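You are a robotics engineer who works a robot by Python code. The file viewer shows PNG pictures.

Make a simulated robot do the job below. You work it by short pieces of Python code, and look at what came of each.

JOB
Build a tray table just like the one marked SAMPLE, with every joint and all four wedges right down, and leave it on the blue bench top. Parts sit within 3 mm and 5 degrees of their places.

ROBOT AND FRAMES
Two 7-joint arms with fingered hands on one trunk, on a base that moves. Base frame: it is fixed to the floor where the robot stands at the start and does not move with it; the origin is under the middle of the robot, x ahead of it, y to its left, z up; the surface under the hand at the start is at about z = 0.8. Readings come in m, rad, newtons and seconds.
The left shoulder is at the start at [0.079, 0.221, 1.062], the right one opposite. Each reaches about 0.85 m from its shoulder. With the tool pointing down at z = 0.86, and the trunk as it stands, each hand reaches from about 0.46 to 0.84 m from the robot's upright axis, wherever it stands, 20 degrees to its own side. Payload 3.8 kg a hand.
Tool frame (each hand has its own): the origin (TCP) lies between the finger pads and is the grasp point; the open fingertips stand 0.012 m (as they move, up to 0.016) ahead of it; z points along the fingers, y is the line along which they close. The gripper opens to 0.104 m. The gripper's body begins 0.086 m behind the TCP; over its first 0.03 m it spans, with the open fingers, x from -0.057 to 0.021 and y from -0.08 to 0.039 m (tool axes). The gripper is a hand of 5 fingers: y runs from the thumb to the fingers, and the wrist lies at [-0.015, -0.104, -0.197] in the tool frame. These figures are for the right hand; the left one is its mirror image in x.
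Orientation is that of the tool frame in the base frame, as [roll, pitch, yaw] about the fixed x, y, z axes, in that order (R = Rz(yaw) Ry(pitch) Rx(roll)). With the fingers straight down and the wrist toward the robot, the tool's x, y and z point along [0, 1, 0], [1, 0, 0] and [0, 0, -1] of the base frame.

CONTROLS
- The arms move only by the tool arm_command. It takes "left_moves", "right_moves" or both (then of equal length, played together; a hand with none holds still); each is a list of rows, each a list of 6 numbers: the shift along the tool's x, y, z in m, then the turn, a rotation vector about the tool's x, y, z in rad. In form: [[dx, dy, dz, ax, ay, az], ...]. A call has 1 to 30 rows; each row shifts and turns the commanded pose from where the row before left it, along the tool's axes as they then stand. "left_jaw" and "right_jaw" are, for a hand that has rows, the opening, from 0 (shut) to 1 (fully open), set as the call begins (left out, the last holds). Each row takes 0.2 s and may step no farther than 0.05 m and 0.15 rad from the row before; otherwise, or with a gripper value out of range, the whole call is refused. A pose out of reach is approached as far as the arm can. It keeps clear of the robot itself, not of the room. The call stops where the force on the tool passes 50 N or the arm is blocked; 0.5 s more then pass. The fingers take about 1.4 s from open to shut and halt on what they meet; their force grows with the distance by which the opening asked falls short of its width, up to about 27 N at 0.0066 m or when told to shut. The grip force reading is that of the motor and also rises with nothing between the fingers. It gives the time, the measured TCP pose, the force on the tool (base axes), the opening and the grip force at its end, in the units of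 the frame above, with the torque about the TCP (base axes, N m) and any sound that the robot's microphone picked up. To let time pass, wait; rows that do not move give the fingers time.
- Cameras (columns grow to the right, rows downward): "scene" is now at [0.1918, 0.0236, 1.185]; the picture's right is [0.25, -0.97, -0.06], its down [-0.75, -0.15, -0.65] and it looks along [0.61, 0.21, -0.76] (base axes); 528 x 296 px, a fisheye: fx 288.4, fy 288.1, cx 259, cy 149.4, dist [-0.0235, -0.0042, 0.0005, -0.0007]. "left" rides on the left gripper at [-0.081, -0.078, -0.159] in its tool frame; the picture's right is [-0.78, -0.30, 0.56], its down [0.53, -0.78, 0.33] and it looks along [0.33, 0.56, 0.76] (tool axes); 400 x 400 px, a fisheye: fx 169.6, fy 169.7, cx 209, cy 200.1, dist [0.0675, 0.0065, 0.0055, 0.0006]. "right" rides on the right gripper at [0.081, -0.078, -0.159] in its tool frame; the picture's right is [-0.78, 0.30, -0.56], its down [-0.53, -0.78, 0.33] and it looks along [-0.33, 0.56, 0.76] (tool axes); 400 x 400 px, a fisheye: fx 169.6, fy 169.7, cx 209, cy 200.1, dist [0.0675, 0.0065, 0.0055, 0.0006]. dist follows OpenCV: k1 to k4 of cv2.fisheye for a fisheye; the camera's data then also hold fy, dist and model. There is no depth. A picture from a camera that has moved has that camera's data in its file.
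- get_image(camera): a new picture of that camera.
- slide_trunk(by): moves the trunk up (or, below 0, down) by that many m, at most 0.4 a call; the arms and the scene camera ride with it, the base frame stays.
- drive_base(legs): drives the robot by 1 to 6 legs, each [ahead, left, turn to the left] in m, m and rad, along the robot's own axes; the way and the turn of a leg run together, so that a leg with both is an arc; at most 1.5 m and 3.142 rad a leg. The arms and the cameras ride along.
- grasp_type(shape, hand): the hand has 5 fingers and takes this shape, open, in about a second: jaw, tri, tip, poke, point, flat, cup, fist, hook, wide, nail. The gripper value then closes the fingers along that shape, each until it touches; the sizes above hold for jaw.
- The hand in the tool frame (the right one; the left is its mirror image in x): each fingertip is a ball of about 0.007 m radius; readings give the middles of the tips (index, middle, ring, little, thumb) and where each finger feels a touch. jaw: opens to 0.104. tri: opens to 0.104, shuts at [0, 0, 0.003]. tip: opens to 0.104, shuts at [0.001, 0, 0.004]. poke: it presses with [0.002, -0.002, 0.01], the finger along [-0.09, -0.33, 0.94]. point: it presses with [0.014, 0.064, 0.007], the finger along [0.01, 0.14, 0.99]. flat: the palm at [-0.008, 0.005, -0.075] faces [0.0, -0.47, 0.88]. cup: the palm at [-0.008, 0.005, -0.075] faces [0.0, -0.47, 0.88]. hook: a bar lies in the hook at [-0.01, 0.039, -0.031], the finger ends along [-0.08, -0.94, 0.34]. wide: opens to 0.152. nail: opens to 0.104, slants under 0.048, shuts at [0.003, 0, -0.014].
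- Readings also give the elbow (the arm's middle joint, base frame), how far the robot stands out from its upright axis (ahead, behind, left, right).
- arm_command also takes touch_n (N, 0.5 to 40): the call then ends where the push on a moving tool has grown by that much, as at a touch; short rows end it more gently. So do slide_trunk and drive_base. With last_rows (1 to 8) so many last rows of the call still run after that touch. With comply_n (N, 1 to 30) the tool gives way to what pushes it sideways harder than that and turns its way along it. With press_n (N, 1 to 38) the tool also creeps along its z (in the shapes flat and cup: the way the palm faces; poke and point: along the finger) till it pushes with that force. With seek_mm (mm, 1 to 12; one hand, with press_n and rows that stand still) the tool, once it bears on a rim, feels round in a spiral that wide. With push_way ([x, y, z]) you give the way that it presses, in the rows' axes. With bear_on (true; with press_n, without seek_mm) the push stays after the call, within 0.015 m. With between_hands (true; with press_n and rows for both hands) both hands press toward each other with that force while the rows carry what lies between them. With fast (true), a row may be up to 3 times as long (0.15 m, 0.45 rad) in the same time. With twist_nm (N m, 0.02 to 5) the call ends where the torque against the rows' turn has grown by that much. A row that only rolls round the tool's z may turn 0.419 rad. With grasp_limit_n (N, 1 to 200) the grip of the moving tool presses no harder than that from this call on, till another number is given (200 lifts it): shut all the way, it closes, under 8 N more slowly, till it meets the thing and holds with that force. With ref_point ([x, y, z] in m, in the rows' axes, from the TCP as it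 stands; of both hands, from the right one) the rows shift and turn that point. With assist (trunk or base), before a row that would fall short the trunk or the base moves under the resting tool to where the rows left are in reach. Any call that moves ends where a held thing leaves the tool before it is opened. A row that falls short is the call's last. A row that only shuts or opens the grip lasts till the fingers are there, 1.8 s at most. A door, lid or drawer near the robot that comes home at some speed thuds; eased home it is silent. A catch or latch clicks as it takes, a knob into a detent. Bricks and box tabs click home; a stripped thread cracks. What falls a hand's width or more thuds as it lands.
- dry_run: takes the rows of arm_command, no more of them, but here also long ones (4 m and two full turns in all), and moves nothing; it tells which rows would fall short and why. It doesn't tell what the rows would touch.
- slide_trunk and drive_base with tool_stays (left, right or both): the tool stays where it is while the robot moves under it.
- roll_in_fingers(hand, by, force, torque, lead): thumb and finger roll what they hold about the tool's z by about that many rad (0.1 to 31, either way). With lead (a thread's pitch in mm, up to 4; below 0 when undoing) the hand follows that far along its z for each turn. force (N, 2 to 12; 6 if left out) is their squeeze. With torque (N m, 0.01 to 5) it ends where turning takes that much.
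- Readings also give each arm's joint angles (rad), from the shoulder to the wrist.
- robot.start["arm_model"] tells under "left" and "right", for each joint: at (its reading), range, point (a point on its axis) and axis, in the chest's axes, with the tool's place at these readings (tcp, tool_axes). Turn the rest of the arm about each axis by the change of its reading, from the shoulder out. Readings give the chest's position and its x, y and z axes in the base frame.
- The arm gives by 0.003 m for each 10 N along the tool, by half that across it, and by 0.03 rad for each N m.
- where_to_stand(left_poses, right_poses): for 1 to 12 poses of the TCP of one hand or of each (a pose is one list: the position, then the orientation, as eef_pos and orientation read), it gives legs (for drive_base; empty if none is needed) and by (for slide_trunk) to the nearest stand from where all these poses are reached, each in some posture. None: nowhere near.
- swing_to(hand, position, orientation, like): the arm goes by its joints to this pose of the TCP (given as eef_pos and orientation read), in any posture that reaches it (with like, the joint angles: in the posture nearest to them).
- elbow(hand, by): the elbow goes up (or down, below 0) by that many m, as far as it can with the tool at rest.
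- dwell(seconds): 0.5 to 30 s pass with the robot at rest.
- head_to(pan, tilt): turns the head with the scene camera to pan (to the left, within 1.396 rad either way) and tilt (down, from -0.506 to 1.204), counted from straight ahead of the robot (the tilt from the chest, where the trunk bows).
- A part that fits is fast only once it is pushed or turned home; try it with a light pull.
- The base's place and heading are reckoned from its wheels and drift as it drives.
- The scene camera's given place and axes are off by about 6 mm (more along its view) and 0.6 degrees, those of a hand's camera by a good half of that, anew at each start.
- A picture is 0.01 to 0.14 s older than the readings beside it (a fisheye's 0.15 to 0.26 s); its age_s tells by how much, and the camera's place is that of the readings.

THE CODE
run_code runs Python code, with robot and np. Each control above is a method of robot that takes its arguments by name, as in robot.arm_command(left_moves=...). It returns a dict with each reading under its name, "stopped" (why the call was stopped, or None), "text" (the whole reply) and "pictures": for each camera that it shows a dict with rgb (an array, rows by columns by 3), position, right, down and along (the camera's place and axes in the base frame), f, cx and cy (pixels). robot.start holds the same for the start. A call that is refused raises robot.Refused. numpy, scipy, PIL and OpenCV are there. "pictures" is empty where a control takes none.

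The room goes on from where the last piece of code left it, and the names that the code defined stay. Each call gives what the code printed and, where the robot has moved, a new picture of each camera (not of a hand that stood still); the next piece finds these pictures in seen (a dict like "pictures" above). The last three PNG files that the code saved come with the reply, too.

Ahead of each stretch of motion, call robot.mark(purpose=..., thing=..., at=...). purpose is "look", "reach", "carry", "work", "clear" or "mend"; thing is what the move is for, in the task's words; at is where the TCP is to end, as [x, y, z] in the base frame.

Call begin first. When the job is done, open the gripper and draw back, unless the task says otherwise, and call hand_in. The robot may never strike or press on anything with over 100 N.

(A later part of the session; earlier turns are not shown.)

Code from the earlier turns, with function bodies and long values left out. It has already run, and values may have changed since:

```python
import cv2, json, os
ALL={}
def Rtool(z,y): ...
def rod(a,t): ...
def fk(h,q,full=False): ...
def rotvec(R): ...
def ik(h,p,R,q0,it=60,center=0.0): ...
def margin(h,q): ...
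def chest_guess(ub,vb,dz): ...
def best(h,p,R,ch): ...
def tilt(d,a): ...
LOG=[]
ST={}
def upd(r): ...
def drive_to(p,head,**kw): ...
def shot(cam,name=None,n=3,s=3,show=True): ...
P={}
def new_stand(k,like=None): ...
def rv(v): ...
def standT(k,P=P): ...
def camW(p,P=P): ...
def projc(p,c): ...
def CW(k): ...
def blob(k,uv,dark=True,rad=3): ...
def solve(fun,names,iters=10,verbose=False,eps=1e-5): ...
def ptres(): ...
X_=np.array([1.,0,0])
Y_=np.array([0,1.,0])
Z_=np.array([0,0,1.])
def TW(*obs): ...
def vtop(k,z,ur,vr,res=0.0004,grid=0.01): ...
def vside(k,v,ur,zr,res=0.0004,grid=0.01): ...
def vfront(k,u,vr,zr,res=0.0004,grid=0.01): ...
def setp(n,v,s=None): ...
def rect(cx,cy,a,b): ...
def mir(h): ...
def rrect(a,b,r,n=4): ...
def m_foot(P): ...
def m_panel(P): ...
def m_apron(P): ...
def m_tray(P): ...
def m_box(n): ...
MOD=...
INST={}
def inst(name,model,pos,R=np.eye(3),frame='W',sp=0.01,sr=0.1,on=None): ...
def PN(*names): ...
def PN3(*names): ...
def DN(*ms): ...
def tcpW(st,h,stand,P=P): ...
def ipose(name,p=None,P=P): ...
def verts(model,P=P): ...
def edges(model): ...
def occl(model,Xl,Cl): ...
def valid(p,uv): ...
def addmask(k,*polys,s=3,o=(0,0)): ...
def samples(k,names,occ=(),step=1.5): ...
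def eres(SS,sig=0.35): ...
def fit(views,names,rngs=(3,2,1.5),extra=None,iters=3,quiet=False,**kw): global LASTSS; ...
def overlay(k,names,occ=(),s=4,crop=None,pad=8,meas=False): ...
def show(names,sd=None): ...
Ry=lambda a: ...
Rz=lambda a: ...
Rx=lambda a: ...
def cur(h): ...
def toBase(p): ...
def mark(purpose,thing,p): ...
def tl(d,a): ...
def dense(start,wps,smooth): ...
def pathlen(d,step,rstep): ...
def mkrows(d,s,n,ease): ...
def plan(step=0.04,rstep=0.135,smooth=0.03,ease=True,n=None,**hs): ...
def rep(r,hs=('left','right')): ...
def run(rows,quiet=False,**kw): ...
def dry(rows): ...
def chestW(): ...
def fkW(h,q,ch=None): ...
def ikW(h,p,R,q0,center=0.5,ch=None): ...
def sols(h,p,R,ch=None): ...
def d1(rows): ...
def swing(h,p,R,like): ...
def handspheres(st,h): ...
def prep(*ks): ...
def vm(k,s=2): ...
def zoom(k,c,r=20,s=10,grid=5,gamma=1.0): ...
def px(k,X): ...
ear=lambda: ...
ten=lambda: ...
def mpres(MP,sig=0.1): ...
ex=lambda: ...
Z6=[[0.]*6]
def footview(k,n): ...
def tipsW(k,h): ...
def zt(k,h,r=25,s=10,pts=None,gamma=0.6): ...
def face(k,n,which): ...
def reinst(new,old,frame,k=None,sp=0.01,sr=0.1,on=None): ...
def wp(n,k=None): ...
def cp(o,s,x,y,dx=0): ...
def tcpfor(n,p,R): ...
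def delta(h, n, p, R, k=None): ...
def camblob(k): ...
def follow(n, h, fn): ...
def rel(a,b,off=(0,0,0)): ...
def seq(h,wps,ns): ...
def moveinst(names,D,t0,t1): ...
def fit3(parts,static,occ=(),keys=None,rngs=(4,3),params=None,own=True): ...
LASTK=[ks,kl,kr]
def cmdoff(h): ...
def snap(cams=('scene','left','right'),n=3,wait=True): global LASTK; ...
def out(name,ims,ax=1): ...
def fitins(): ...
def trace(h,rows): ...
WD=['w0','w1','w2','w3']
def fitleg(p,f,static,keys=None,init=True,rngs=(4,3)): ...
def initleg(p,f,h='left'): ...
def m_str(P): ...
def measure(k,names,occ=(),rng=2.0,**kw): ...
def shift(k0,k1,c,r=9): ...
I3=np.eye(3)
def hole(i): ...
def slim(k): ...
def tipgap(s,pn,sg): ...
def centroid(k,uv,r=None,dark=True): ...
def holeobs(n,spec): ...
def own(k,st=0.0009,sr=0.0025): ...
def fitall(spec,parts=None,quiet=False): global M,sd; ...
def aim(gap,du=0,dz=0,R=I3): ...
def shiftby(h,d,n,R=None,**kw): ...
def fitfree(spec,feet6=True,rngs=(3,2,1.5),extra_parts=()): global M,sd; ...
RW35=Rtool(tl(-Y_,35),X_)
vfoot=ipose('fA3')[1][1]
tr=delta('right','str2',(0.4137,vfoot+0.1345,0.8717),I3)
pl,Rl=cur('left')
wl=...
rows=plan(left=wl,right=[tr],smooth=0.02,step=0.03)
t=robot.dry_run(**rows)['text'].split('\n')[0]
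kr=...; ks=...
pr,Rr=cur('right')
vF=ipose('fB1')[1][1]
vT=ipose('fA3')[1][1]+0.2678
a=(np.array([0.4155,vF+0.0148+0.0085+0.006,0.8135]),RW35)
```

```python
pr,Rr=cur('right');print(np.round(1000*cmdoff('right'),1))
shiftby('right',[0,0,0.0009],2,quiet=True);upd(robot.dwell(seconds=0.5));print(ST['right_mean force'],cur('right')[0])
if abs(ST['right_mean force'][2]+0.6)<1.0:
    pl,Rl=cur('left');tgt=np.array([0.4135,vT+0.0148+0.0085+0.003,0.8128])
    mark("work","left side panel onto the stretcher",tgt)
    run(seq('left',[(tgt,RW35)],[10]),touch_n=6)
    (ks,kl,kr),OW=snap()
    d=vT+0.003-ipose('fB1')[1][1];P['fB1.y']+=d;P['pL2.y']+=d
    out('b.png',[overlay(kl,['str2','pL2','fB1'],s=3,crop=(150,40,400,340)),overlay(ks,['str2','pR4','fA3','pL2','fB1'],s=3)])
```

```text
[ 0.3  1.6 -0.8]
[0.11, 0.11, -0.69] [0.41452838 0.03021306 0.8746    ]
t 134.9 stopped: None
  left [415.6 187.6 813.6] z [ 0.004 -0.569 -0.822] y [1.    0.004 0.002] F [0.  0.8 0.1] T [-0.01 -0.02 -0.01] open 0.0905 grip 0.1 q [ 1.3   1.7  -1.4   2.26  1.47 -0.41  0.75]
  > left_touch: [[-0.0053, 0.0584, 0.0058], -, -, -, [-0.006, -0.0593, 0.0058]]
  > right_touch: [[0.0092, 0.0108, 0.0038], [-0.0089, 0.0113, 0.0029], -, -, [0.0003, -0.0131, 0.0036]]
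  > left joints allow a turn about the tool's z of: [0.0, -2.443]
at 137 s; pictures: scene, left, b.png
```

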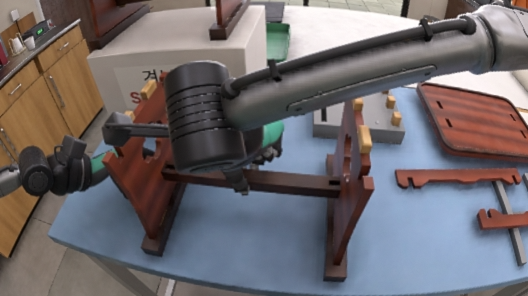

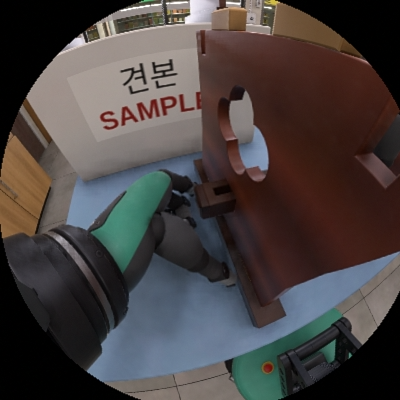

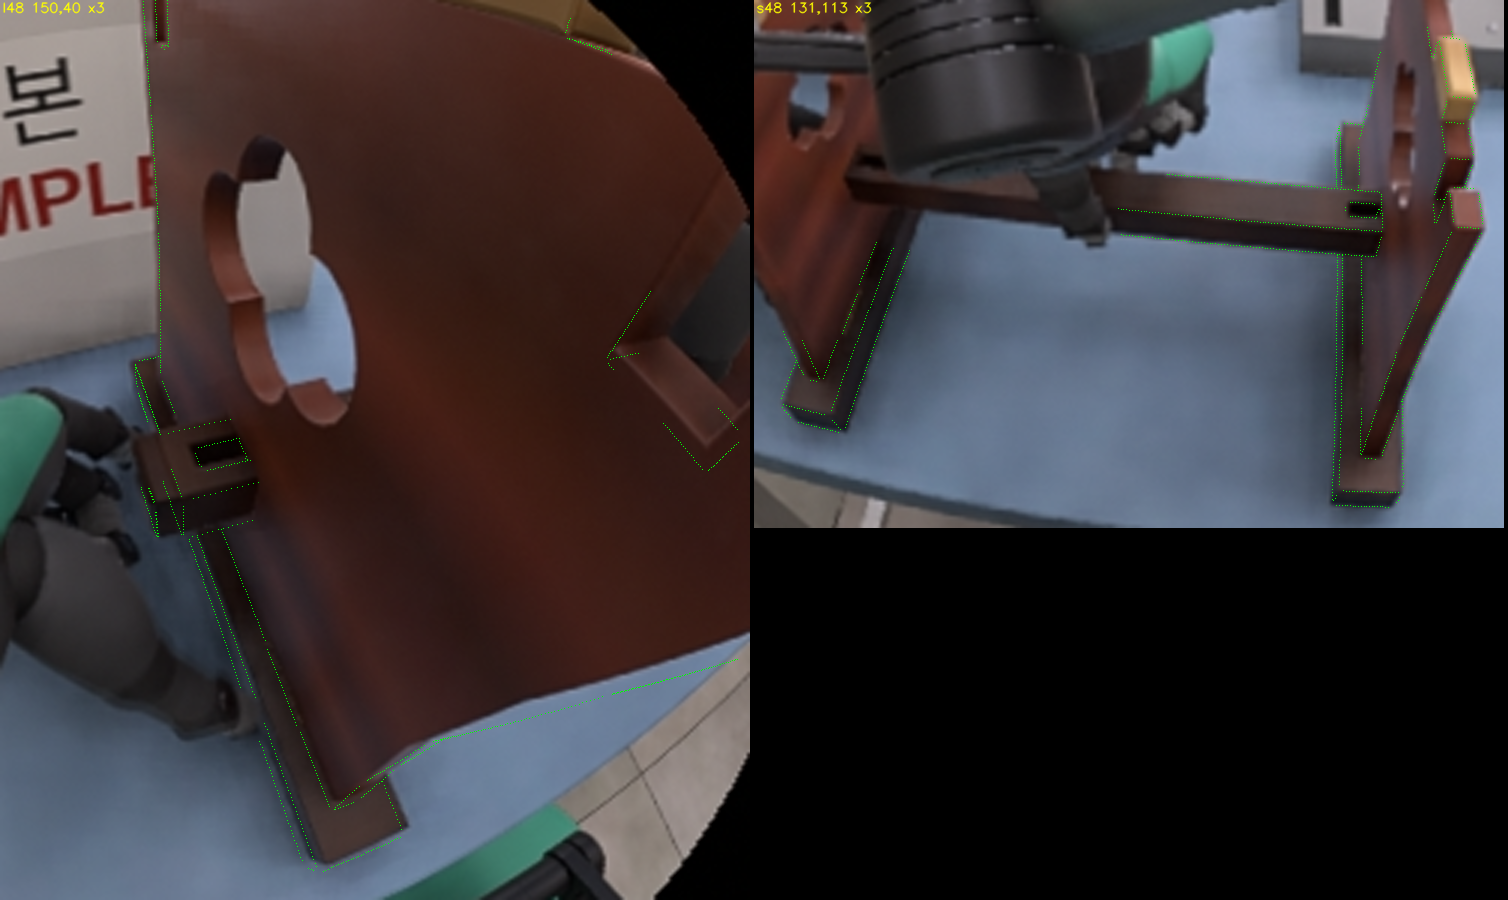

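```python
addmask(kl,[(860,0),(1200,0),(1200,800),(960,800),(930,300)])
P['fB1.y']-=0.001;P['pL2.y']-=0.001;P['pL2.rz']+=0.01;P['fB1.rz']+=0.01
fitfree({kl:[3]},feet6=False,rngs=(3,2.5,2,1.5))
def seats():
    Rs_,ts_=ipose('str2')
    for pn,sg in(('pL2',1),('pR4',-1)):
        Rp,tp=ipose(pn);hc=tp+Rp@[0,0,-P['panel.hz']];print(pn,'off nominal along stretcher mm',round(1000*((hc-ts_)@Rs_[:,1]-sg*P['S']/2),2),end='; ')
    print('feet spacing',round(1000*(ipose('fB1')[1][1]-ipose('fA3')[1][1]),2))
seats()
out('b.png',[overlay(kl,['str2','pL2','fB1'],s=10,crop=(185,165,250,230)),overlay(kr,['str2','pL2','fB1'],s=8,crop=(85,130,165,200))])
```

```text
l48 3 obs-model [-2.38 -1.28] area 141.9; 
n 2659 mad px 0.099
str2 [412.8  26.8 871.8] rot mrad [-14.7  -4.2 -19.3]
pR4 [ 411.8 -107.1  991.9] rot mrad [-0.2 -2.6  0.4]
fA3 [ 412.8 -107.6  799.7] rot mrad [0.  0.  4.6]
pL2 [415.3 163.7 989.5] rot mrad [-2.9  1.9 11.4]
fB1 [415.  162.6 799.7] rot mrad [0. 0. 9.]
pL2 off nominal along stretcher mm 2.86; pR4 off nominal along stretcher mm -0.22; feet spacing 270.23
at 137 s; pictures: b.png
```

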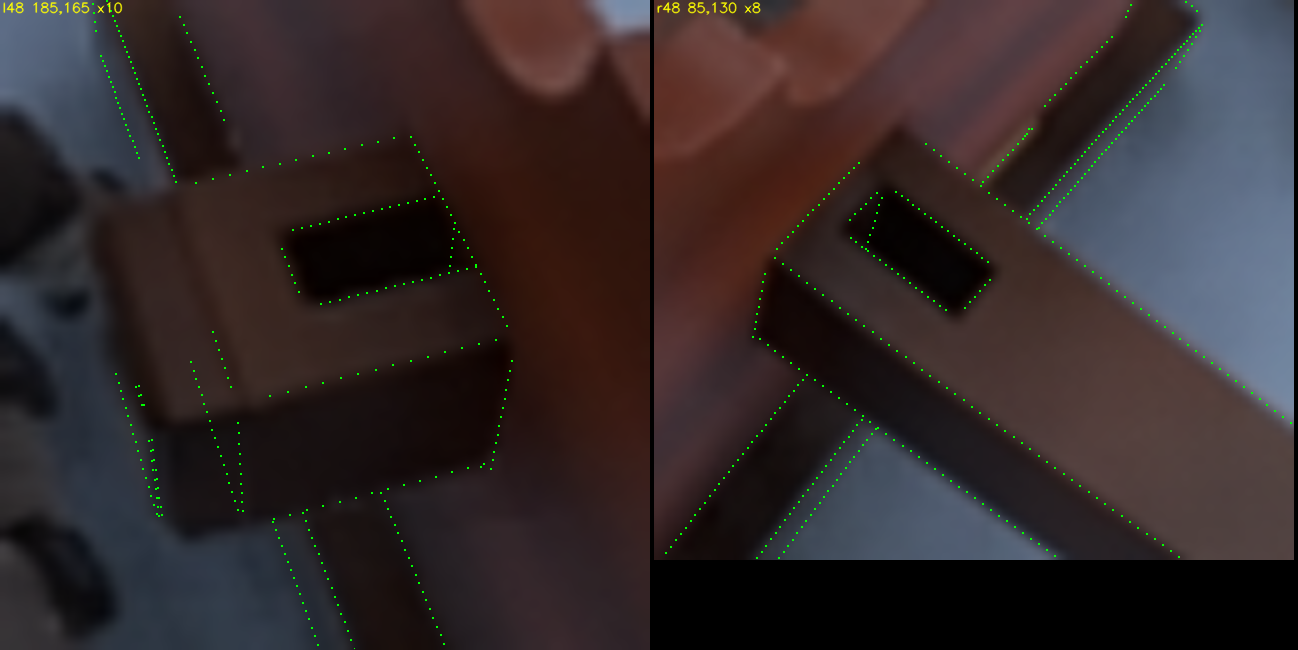

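```python
shiftby('left',[-0.0012,-0.0027,0],3,quiet=True)
(ks,kl,kr),OW=snap();addmask(kl,[(860,0),(1200,0),(1200,800),(960,800),(930,300)])
P['fB1.y']-=0.0025;P['pL2.y']-=0.0025
fitfree({kl:[3],ks:[1]},feet6=False,rngs=(3,2.5,2,1.5));seats()
out('b.png',[zoom(kl,(217,197),(28,25),10,10,0.5),zoom(kr,(125,160),(28,25),10,10,0.5),zoom(ks,(332,183),(20,25),10,10,0.5)])
```

```text
l49 3 obs-model [ 2.21 -1.15] area 161.6; s49 1 obs-model [ 1.32 -0.29] area 50.9; 
n 2550 mad px 0.118
str2 [412.3  25.6 872.4] rot mrad [-12.5  -7.2 -15. ]
pR4 [ 411.7 -107.1  992.1] rot mrad [-0.6 -2.8  1.2]
fA3 [ 412.8 -107.8  799.7] rot mrad [0.  0.  5.1]
pL2 [414.7 159.5 989.3] rot mrad [-6.1  1.4  6.3]
fB1 [414.4 158.1 799.7] rot mrad [0.  0.  3.5]
pL2 off nominal along stretcher mm -0.57; pR4 off nominal along stretcher mm 0.96; feet spacing 265.88
at 143 s; pictures: scene, left, b.png
```

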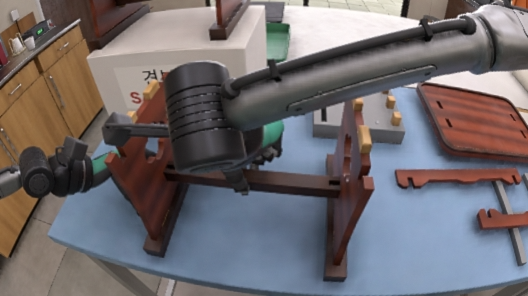

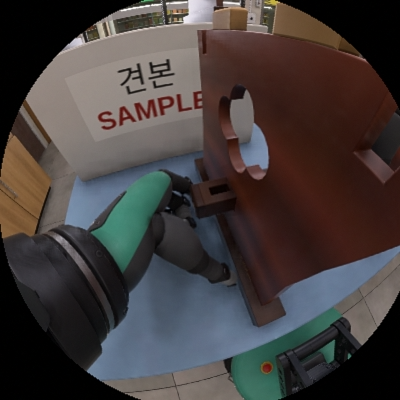

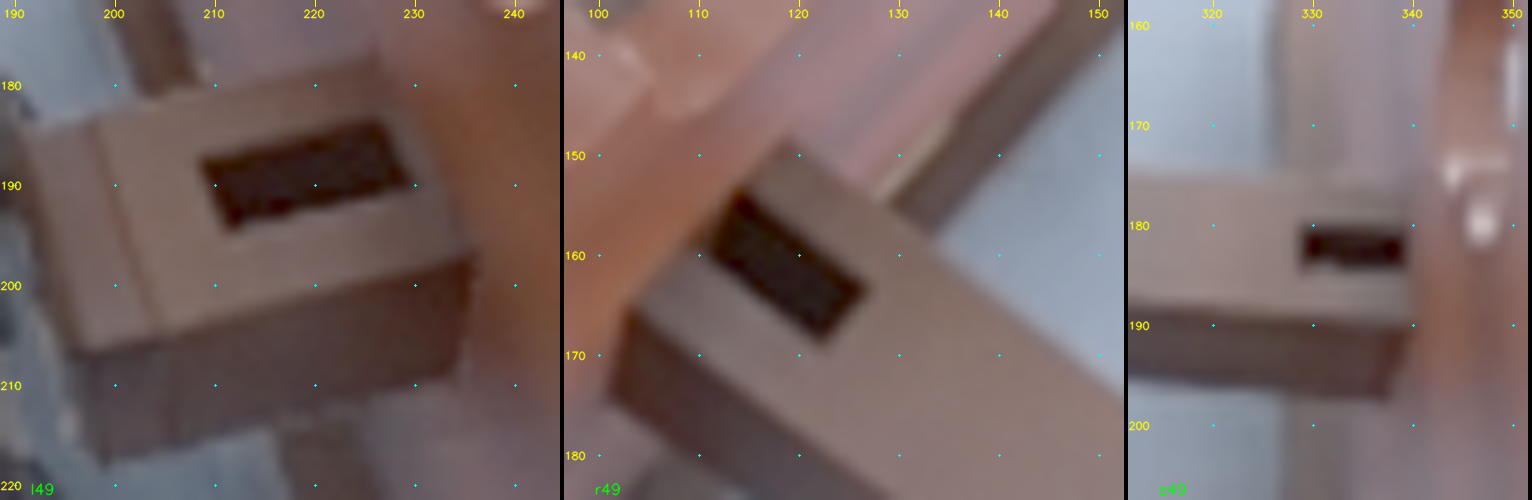

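```python
mark("clear","stretcher",cur('right')[0]+[0,0,0.17])
run({'right_moves':Z6},right_jaw=0.45,quiet=True)
RWr=Rtool(tl(Y_,18),X_);RWl=Rtool(tl(-Y_,18),X_)
pr,Rr=cur('right');pl,Rl=cur('left')
w0=ipose('w0')[1]+[0,0,0.0115]
wr=[(pr+[0,-0.003,0.06],Rr),(np.array([0.42,0.0,1.055]),Rtool(-Z_,X_)),(np.array([0.50,-0.20,1.055]),RWr),(w0+[-0.01,-0.02,0.14],RWr),(w0+[0,-0.01,0.07],RWr)]
wl=[(pl+[0,0.05,0.01],Rl),(np.array([0.41,0.27,0.96]),Rtool(tl(-Y_,25),X_))]
rows=plan(right=wr,left=wl,step=0.036,smooth=0.02)
t=robot.dry_run(**rows)['text'].split('\n')[0];print(len(rows['left_moves']),t)
for h,p_,R_ in(('right',w0,RWr),('right',ipose('w1')[1],RWr),('right',(0.413,-0.122,0.895),RWr),('right',(0.414,0.146,0.895),RWr)):
    q,e=ikW(h,p_,R_,ST[h+'_joint angles']);print(np.round(q,2),round(e,4),np.round(fkW(h,q)[2][[3,5]],3).tolist())
if 'short' not in t:
    mark("reach","first wedge",w0)
    run(rows)
    upd(robot.grasp_type(shape='tip',hand='right'));print(ST['right_fingertips'])
    (ks,kl,kr),OW=snap()
    out('a.png',[overlay(ks,['str2','pR4','fA3','pL2','fB1'],s=4)]);out('b.png',[overlay(kl,['str2','pL2','fB1','pR4'],s=3),overlay(kr,['rack0','pR4','fA3']+WD,s=3)])
```

```text
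18 every row is in reach
[ 1.82  0.94 -1.66  1.61  1.32 -0.81  0.88] 0.0 [[0.235, -0.491, 1.059], [0.51, -0.312, 1.031]]
[ 1.79  0.76 -1.66  1.29  1.45 -0.77  0.7 ] 0.0 [[0.271, -0.452, 1.054], [0.568, -0.312, 1.019]]
[ 1.95  1.05 -1.64  2.41  1.03 -1.18  1.59] 0.0 [[0.209, -0.511, 1.082], [0.309, -0.197, 1.078]]
[ 1.99  0.05 -1.66  1.78  1.02 -1.33  1.95] 0.0 [[0.328, -0.256, 1.11], [0.31, 0.071, 1.078]]
t 149.6 stopped: None
  right [ 616.1 -244.5  913.1] z [-0.008  0.313 -0.95 ] y [ 1.     0.005 -0.006] F [-0.6  0.1  0. ] T [ 0.02 -0.01 -0.02] open 0.0464 grip 0.0 q [ 2.01  0.95 -1.72  1.6   1.49 -0.9   0.81]
  left [411.2 269.7 958. ] z [-0.007 -0.43  -0.903] y [ 1.     0.003 -0.009] F [-0.1 -0.5 -0.5] T [0.01 0.02 0.03] open 0.0948 grip 0.0 q [ 1.55  1.83 -1.11  2.18  1.87 -0.94  0.5 ]
  > left joints allow a turn about the tool's z of: [2.443, -1.396]
  > right joints allow a turn about the tool's z of: [2.094, -1.571]
[[-0.0003, 0.0578, 0.002], [-0.0091, -0.0042, -0.0449], [-0.0256, -0.0069, -0.0553], [-0.0353, -0.0079, -0.062], [-0.0006, -0.0592, 0.0022]]
at 153 s; pictures: scene, right, left, a.png, b.png
```

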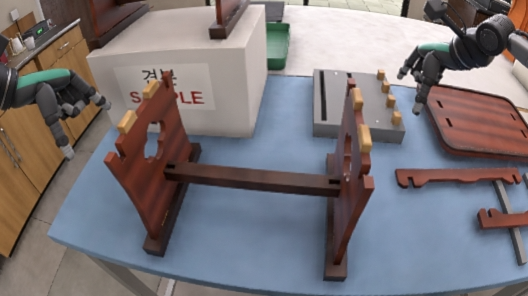

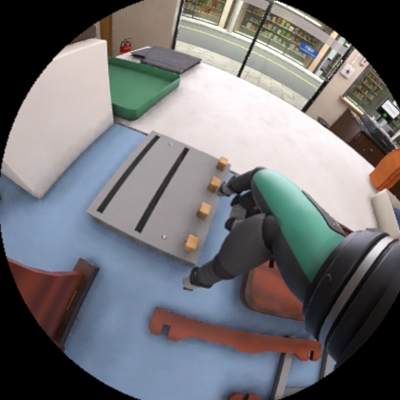

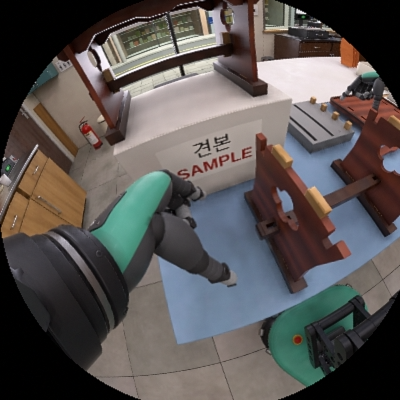

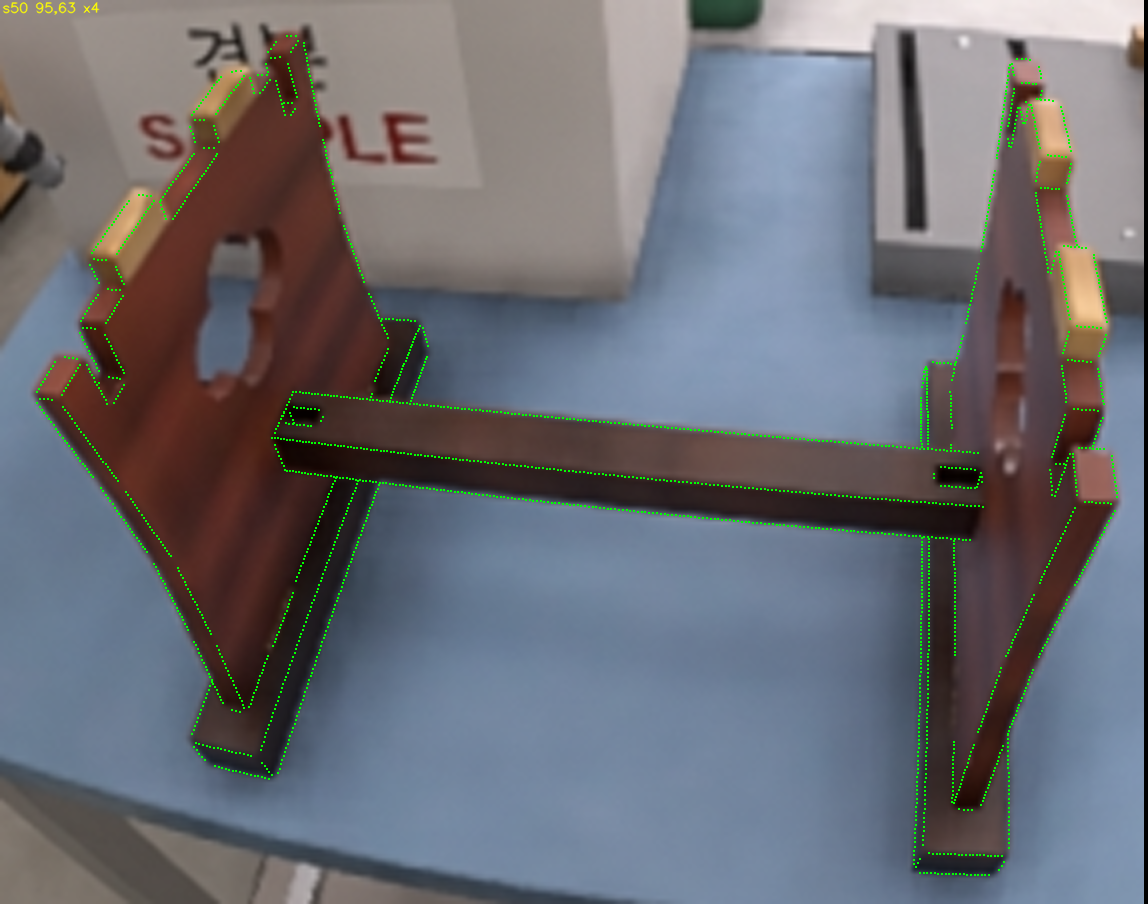

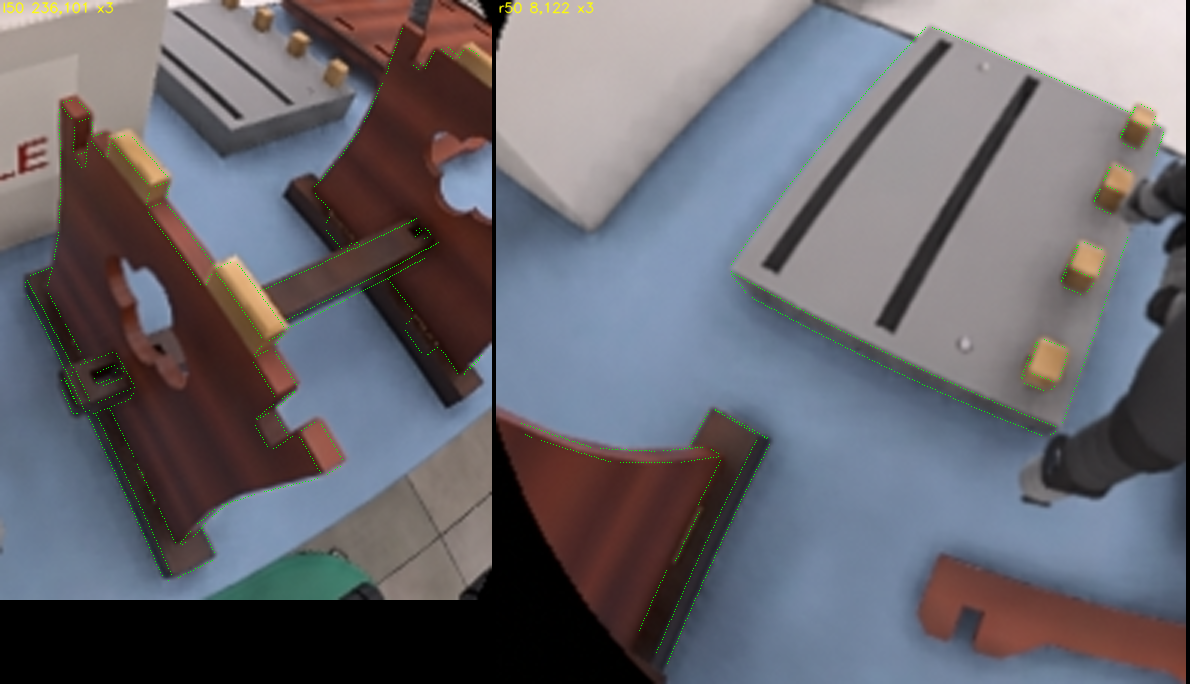

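```python
fitfree({},feet6=False); seats()
ims=[overlay(k,['str2','pR4','pL2','fB1','fA3','w0','w1','w2','w3','rack0'],[],s=(3 if k[0]=='s' else 3)) for k in LASTK]
out('a',[ims[0]]);out('b',[ims[1]]);out('c',[ims[2]])
```

```text
n 3502 mad px 0.089
str2 [414.1  26.9 870.8] rot mrad [-5.5  6.7 -9.8]
pR4 [ 412.4 -107.2  991.4] rot mrad [ 0.5  1.4 -0.1]
fA3 [ 413.  -108.   799.7] rot mrad [0.  0.  1.5]
pL2 [414.7 159.3 990.5] rot mrad [-0.3 -0.7  7.1]
fB1 [414.4 159.  799.7] rot mrad [0. 0. 7.]
pL2 off nominal along stretcher mm -1.37; pR4 off nominal along stretcher mm -0.34; feet spacing 267.04
Traceback (most recent call last):
  File "code90", line 3, in <module>
    out('a',[ims[0]]);out('b',[ims[1]]);out('c',[ims[2]])
    ~~~^^^^^^^^^^^^^^
  File "code50", line 6, in out
    f=min(1,1600/max(im.shape[:2]));Image.fromarray(cv2.resize(im,None,fx=f,fy=f,interpolation=cv2.INTER_AREA) if f<1 else im).save(name)
                                    ~~~~~~~~~~~~~~~~~~~~~~~~~~~~~~~~~~~~~~~~~~~~~~~~~~~~~~~~~~~~~~~~~~~~~~~~~~~~~~~~~~~~~~~~~~~~~~~^^^^^^
ValueError: unknown file extension:
at 153 s; pictures: none, as the robot has not moved
```

```python
out('a.png',[ims[0]]);out('b.png',[cv2.resize(ALL['r50']['rgb'],None,fx=3,fy=3,interpolation=cv2.INTER_CUBIC)]);out('c.png',[cv2.resize(ALL['s50']['rgb'],None,fx=3,fy=3,interpolation=cv2.INTER_CUBIC)])
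for k in P:
    if k.startswith(('whead','str.','panel.','apr.','tray.','rack.','w0','w1','w2','w3')): print(k,round(P[k]*1000,2),end='; ')
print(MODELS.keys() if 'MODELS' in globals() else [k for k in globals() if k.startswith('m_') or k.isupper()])
```

```text
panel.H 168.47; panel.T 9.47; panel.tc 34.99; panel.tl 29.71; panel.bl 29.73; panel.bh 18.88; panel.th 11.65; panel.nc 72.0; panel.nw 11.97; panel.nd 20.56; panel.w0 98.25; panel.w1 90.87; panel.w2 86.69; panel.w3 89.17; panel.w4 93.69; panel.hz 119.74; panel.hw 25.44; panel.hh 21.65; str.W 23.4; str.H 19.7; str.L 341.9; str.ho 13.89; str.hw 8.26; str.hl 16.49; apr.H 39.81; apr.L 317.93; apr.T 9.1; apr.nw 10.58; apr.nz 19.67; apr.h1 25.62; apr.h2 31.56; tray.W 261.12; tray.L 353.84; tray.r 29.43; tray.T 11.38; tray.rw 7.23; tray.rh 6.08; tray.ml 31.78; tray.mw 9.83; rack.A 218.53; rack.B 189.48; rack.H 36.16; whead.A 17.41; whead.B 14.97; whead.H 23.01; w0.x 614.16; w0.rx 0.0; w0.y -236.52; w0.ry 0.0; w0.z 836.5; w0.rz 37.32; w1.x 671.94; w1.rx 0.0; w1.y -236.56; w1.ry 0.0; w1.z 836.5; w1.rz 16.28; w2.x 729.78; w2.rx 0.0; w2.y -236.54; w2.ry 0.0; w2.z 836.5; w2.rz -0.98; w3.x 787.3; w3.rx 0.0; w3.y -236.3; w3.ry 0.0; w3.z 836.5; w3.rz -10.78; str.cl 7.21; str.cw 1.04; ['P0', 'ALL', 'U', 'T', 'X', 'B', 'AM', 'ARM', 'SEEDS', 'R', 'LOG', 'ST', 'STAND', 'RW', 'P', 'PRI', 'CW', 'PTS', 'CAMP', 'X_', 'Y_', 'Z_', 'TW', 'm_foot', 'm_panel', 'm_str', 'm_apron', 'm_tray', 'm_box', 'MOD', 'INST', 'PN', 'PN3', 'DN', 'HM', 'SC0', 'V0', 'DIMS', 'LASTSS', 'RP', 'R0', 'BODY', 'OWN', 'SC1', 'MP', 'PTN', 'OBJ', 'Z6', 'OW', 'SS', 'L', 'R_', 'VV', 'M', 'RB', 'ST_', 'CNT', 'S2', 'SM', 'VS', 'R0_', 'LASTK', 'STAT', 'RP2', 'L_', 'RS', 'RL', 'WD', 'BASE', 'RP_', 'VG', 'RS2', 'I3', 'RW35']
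at 153 s; pictures: a.png, b.png, c.png
```

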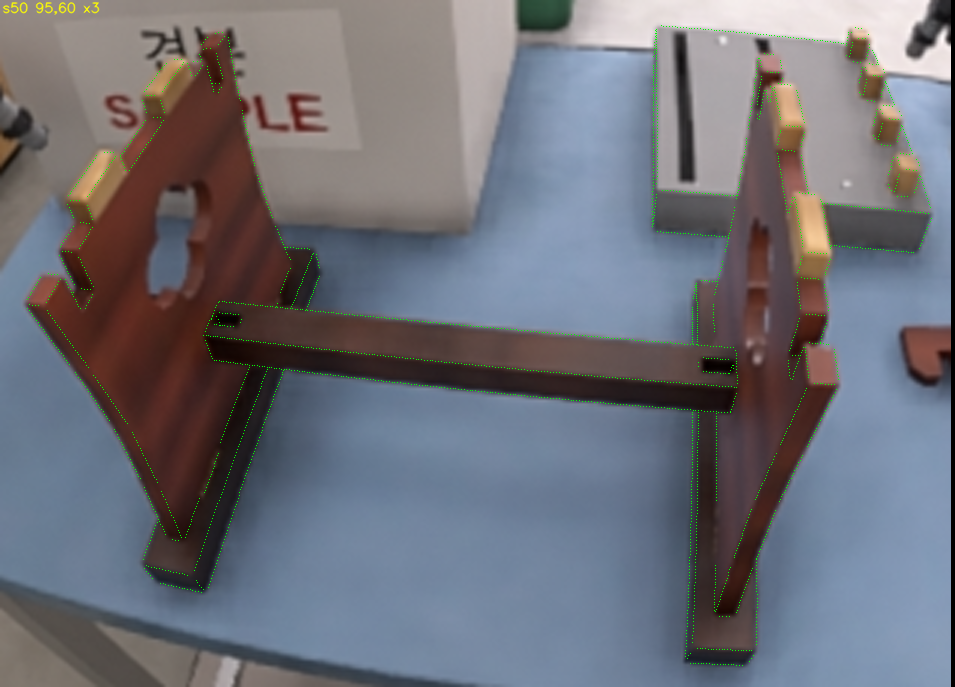

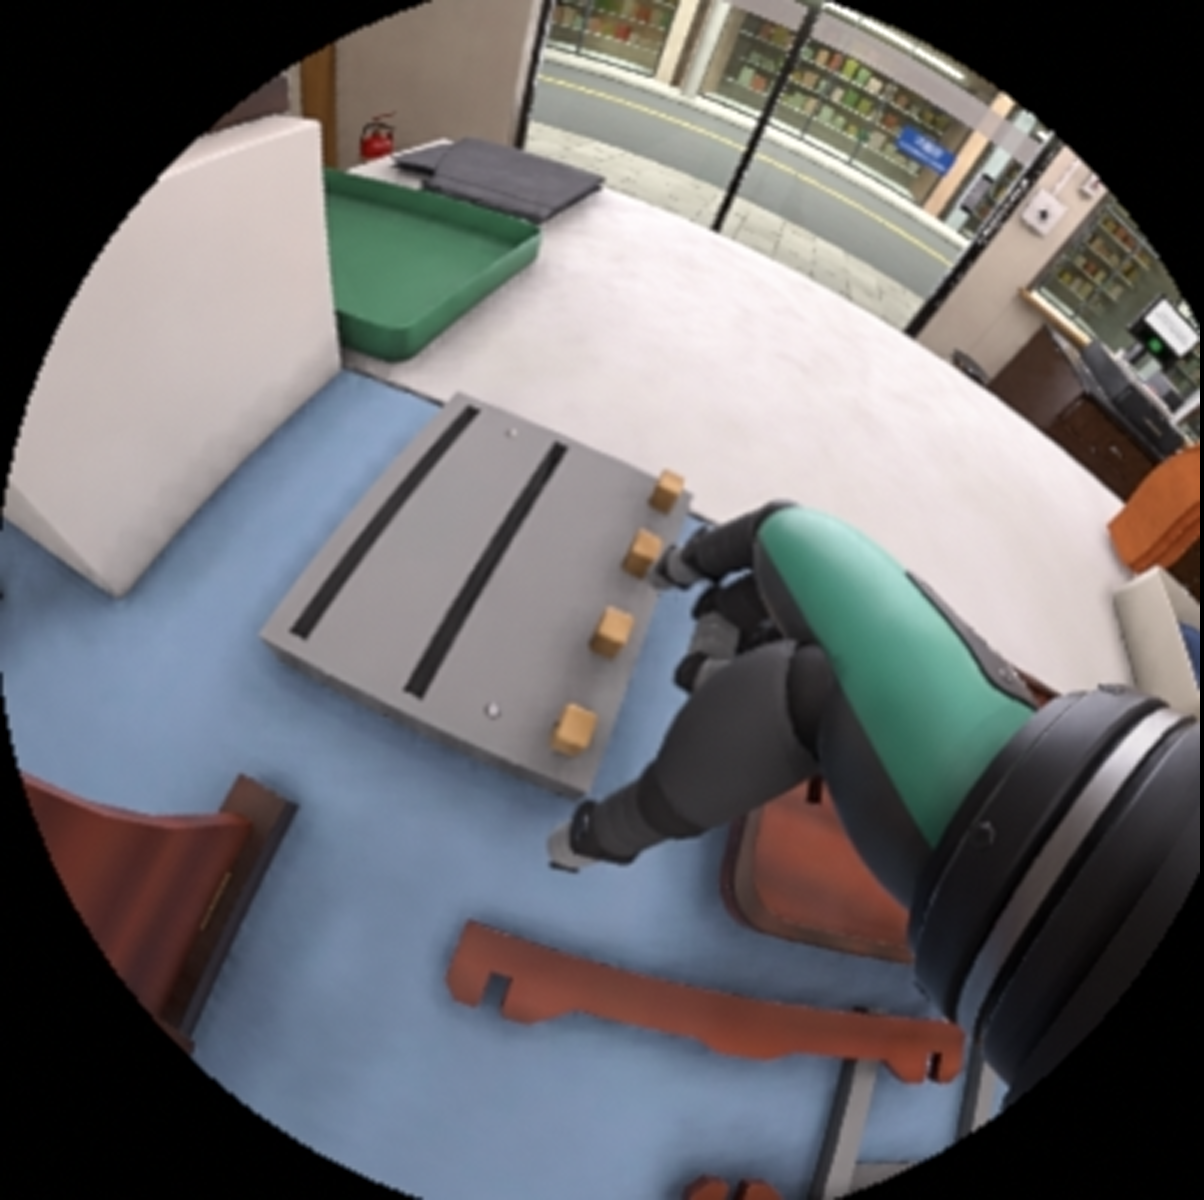

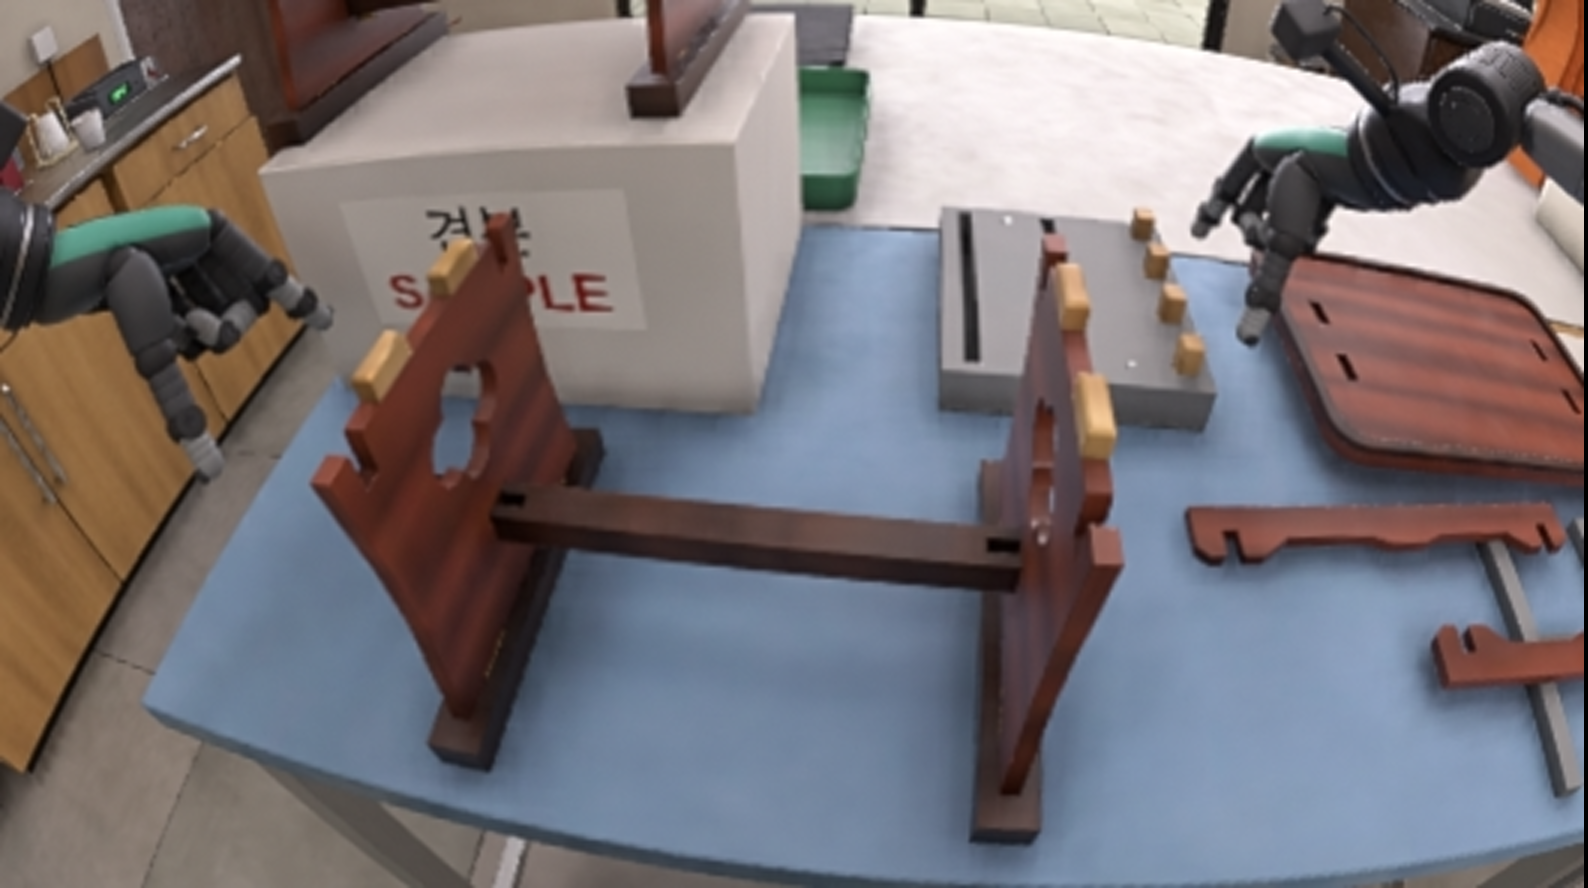

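```python
print(INST['w0']); print(MOD)
ks,kl,kr=LASTK
VV={ks:(WD+['rack0'],[]),kr:(WD+['rack0'],[])}
nm=[n for w in WD for n in (w+'.x',w+'.y',w+'.rz')]+['whead.A','whead.B','whead.H']
sd=fit(VV,nm,rngs=(2,1.5))
for n in nm: print(n,round(P[n]*1000,2),round(sd[n]*1000,2),end='; ')
a=[overlay(k,[w],[],s=12,pad=8) for k in (ks,kr) for w in WD[:2]]
b=[zoom(k,px(k,ipose(w)[1]+[0,0,0.012]),16,12,grid=100) for k in (ks,kr) for w in WD[:2]]
out('a.png',[out(None,a),out(None,b)],0)
```

```text
{'model': 'whead', 'R0': array([[1., 0., 0.],
       [0., 1., 0.],
       [0., 0., 1.]]), 'frame': 'W', 'on': None}
{'foot': <function m_foot at 0x7f9aecf9e480>, 'panel': <function m_panel at 0x7f9aecf9e700>, 'str': <function m_str at 0x7f9aecc472e0>, 'apr': <function m_apron at 0x7f9aecfb59e0>, 'tray': <function m_tray at 0x7f9aecfb5940>, 'rack': <function m_box.<locals>.<lambda> at 0x7f9aecfb5a80>, 'sbox': <function m_box.<locals>.<lambda> at 0x7f9aecfb5c60>, 'bench': <function m_box.<locals>.<lambda> at 0x7f9aecfb5f80>, 'whead': <function m_box.<locals>.<lambda> at 0x7f9aecfb5da0>}
n 619 mad px 0.093
w0.x 614.14 0.18; w0.y -237.27 0.2; w0.rz 10.87 27.42; w1.x 672.33 0.23; w1.y -237.1 0.17; w1.rz -25.51 23.2; w2.x 730.16 0.28; w2.y -236.42 0.22; w2.rz -40.87 24.55; w3.x 787.82 0.38; w3.y -236.7 0.2; w3.rz 6.04 24.04; whead.A 17.6 0.21; whead.B 15.36 0.22; whead.H 22.45 0.25;
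at 153 s; pictures: a.png
```

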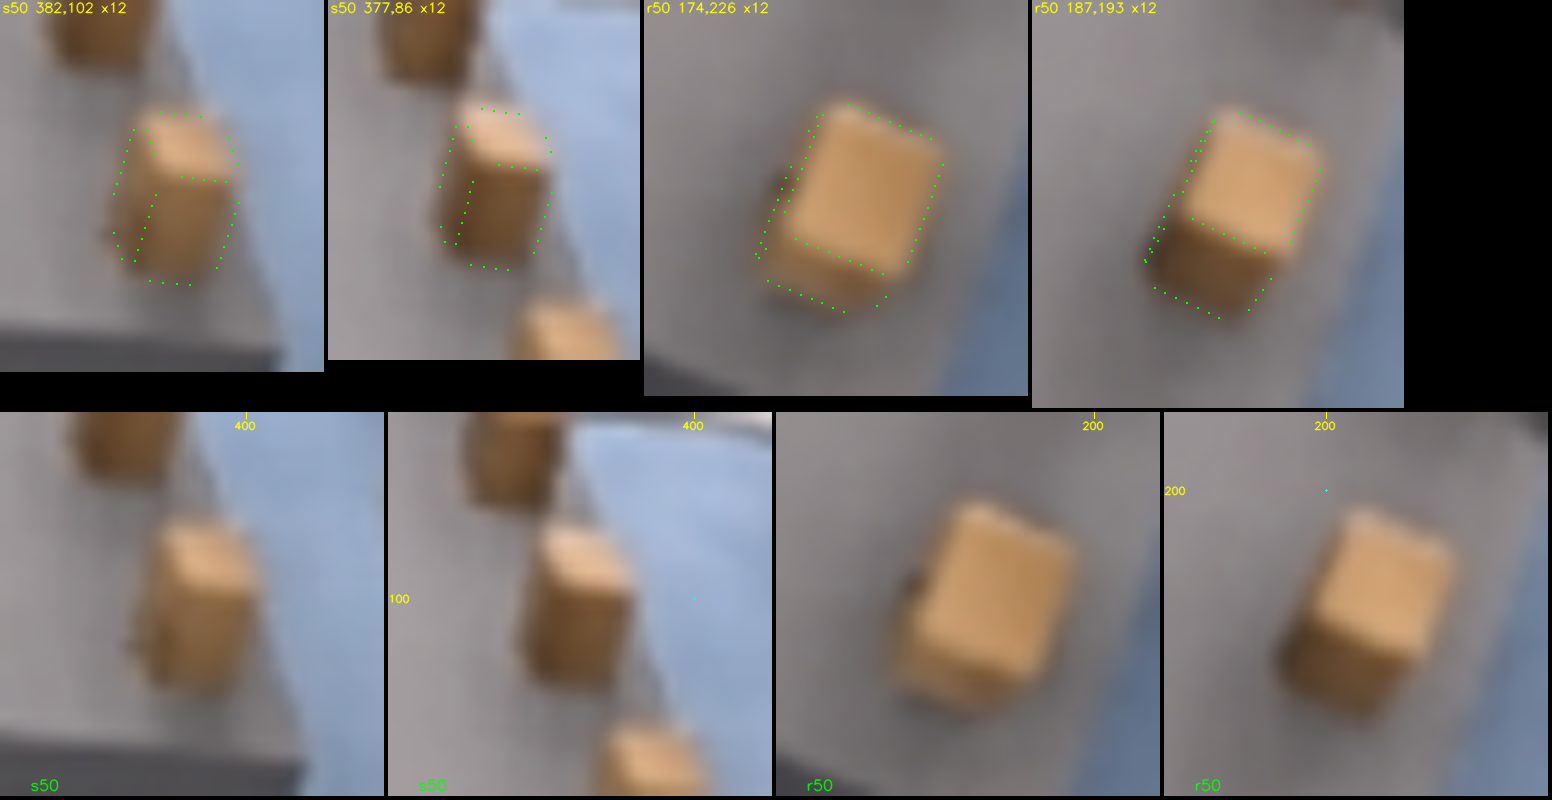

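```python
seen_=set()
for r in LOG:
    if 'right_fingertips' in r:
        o=round(r['right_opening'],3)
        if o not in seen_:
            seen_.add(o);T_=np.array(r['right_fingertips']);print(r['time'],o,r.get('right_grip_force'),T_[0],T_[1],T_[4])
print(ST['right_fingertips']);print([k for k in ST]);print(cmdoff('right'))
```

```text
0.0 0.104 0.1 [0.0053 0.0581 0.0034] [-0.0116  0.0599  0.0043] [ 0.     -0.059   0.0022]
18.1 0.04 0.0 [0.0061 0.0264 0.0043] [-0.0114  0.0279  0.0046] [ 0.0002 -0.029   0.0031]
22.4 0.0 26.8 [0.0057 0.0039 0.004 ] [-0.0105  0.0055  0.0028] [ 0.0003 -0.0143  0.0035]
24.0 0.001 26.7 [0.0057 0.0075 0.0058] [-0.0113  0.0055  0.0031] [ 0.0019 -0.0123  0.0028]
43.7 0.042 0.0 [0.006  0.0274 0.0037] [-0.0107  0.0272  0.0032] [-0.0002 -0.0291  0.003 ]
51.1 0.003 26.8 [0.0032 0.0063 0.004 ] [-0.0112  0.0063  0.0039] [ 0.0003 -0.0131  0.0015]
53.0 0.002 26.9 [0.0039 0.0088 0.0037] [-0.0107  0.0048  0.0032] [ 0.0034 -0.0122  0.0019]
72.9 0.095 0.1 [0.0089 0.0577 0.0034] [-0.0098  0.0578  0.0047] [ 0.0001 -0.0584  0.0005]
80.7 0.048 0.1 [0.0077 0.031  0.0038] [-0.0086  0.0307  0.0039] [-0.0002 -0.0316  0.0019]
82.9 0.021 11.2 [0.0089 0.0161 0.0039] [-0.0093  0.016   0.0038] [ 0.0002 -0.0182  0.0025]
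85.2 0.02 12.6 [0.0091 0.0167 0.0043] [-0.0089  0.017   0.0041] [ 0.0003 -0.0164  0.0029]
90.2 0.019 11.9 [0.0096 0.0157 0.0041] [-0.0089  0.016   0.0038] [-0.0006 -0.0181  0.0028]
145.0 0.046 0.0 [0.0088 0.0298 0.0042] [-0.009   0.0304  0.0047] [ 0.0002 -0.0315  0.0032]
150.6 0.094 0.1 [-0.0003  0.0578  0.002 ] [-0.0091 -0.0042 -0.0449] [-0.0006 -0.0592  0.0022]
151.2 0.093 0.1 [-0.0003  0.0578  0.002 ] [-0.0087 -0.0038 -0.0478] [-0.0006 -0.0592  0.0022]
[[-0.0003, 0.0578, 0.002], [-0.0087, -0.0038, -0.0478], [-0.0256, -0.0069, -0.0553], [-0.0353, -0.0079, -0.062], [-0.0006, -0.0592, 0.0022]]
['stopped', 'time', 'left_eef_pos', 'left_orientation', 'left_contact_force', 'left_ft_torque', 'left_opening', 'left_grip_force', 'left_shape', 'left_fingertips', 'left_joint angles', 'left_elbow', 'right_eef_pos', 'right_orientation', 'right_contact_force', 'right_ft_torque', 'right_opening', 'right_grip_force', 'right_shape', 'right_fingertips', 'right_joint angles', 'right_elbow', 'trunk travel left (down, up)', 'robot x, y, heading', 'stands out', 'chest position', 'chest axes', 'head pan, tilt', 'arm_model', 'right hand out of reach, approached as far as the arm can', "left joints allow a turn about the tool's z of", "right joints allow a turn about the tool's z of", 'left_mean force', 'right_mean force', 'right_touch', 'stopped in row 10 (right hand)', 'left_touch']
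[0.00056458 0.00127167 0.00021051]
at 155 s; pictures: scene
```

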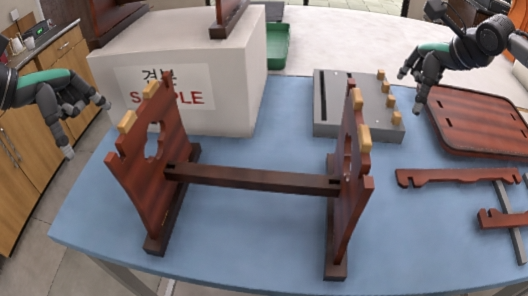

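```python
pw=np.array([P['w0.x'],P['w0.y'],0.849]);pg=pw-0.003*RWr[:,2]
mark('reach','first wedge',pg)
p,R=cur('right')
rows=plan(right=[(pg+[0,0,0.03],RWr),(pg,RWr)],n=7,smooth=0.02)
print(np.round([t[0] for t in trace('right',rows['right_moves'])],4))
r=run(rows,right_jaw=0.32,grasp_limit_n=9)
(ks,kl,kr),OW=snap();print(ST['right_fingertips'],pg,cur('right')[0])
out('a.png',[zoom(k,px(k,pw),40,9,grid=100) for k in (ks,kr)])
```

```text
[[ 0.6153 -0.2437  0.9088]
 [ 0.6149 -0.2416  0.8985]
 [ 0.6145 -0.24    0.8881]
 [ 0.6143 -0.2388  0.8776]
 [ 0.6141 -0.2382  0.8671]
 [ 0.6141 -0.2382  0.8566]
 [ 0.6141 -0.2382  0.8519]]
t 157.3 stopped: None
  right [ 616.1 -237.8  851.4] z [-0.001  0.308 -0.951] y [ 1.     0.002 -0.001] F [-0.  -0.1 -0.2] T [-0.03  0.    0.  ] open 0.0331 grip 0.0 q [ 1.9   0.94 -1.75  1.62  1.36 -0.78  0.89]
  > right joints allow a turn about the tool's z of: [2.094, -1.745]
[[0.001, 0.0236, 0.0038], [-0.0088, -0.0035, -0.0473], [-0.0246, -0.0069, -0.0555], [-0.0371, -0.008, -0.0625], [-0.0004, -0.0251, 0.0028]] [ 0.61414184 -0.23819245  0.85185317] [ 0.61606976 -0.23756049  0.8516    ]
at 160 s; pictures: scene, right, a.png
```

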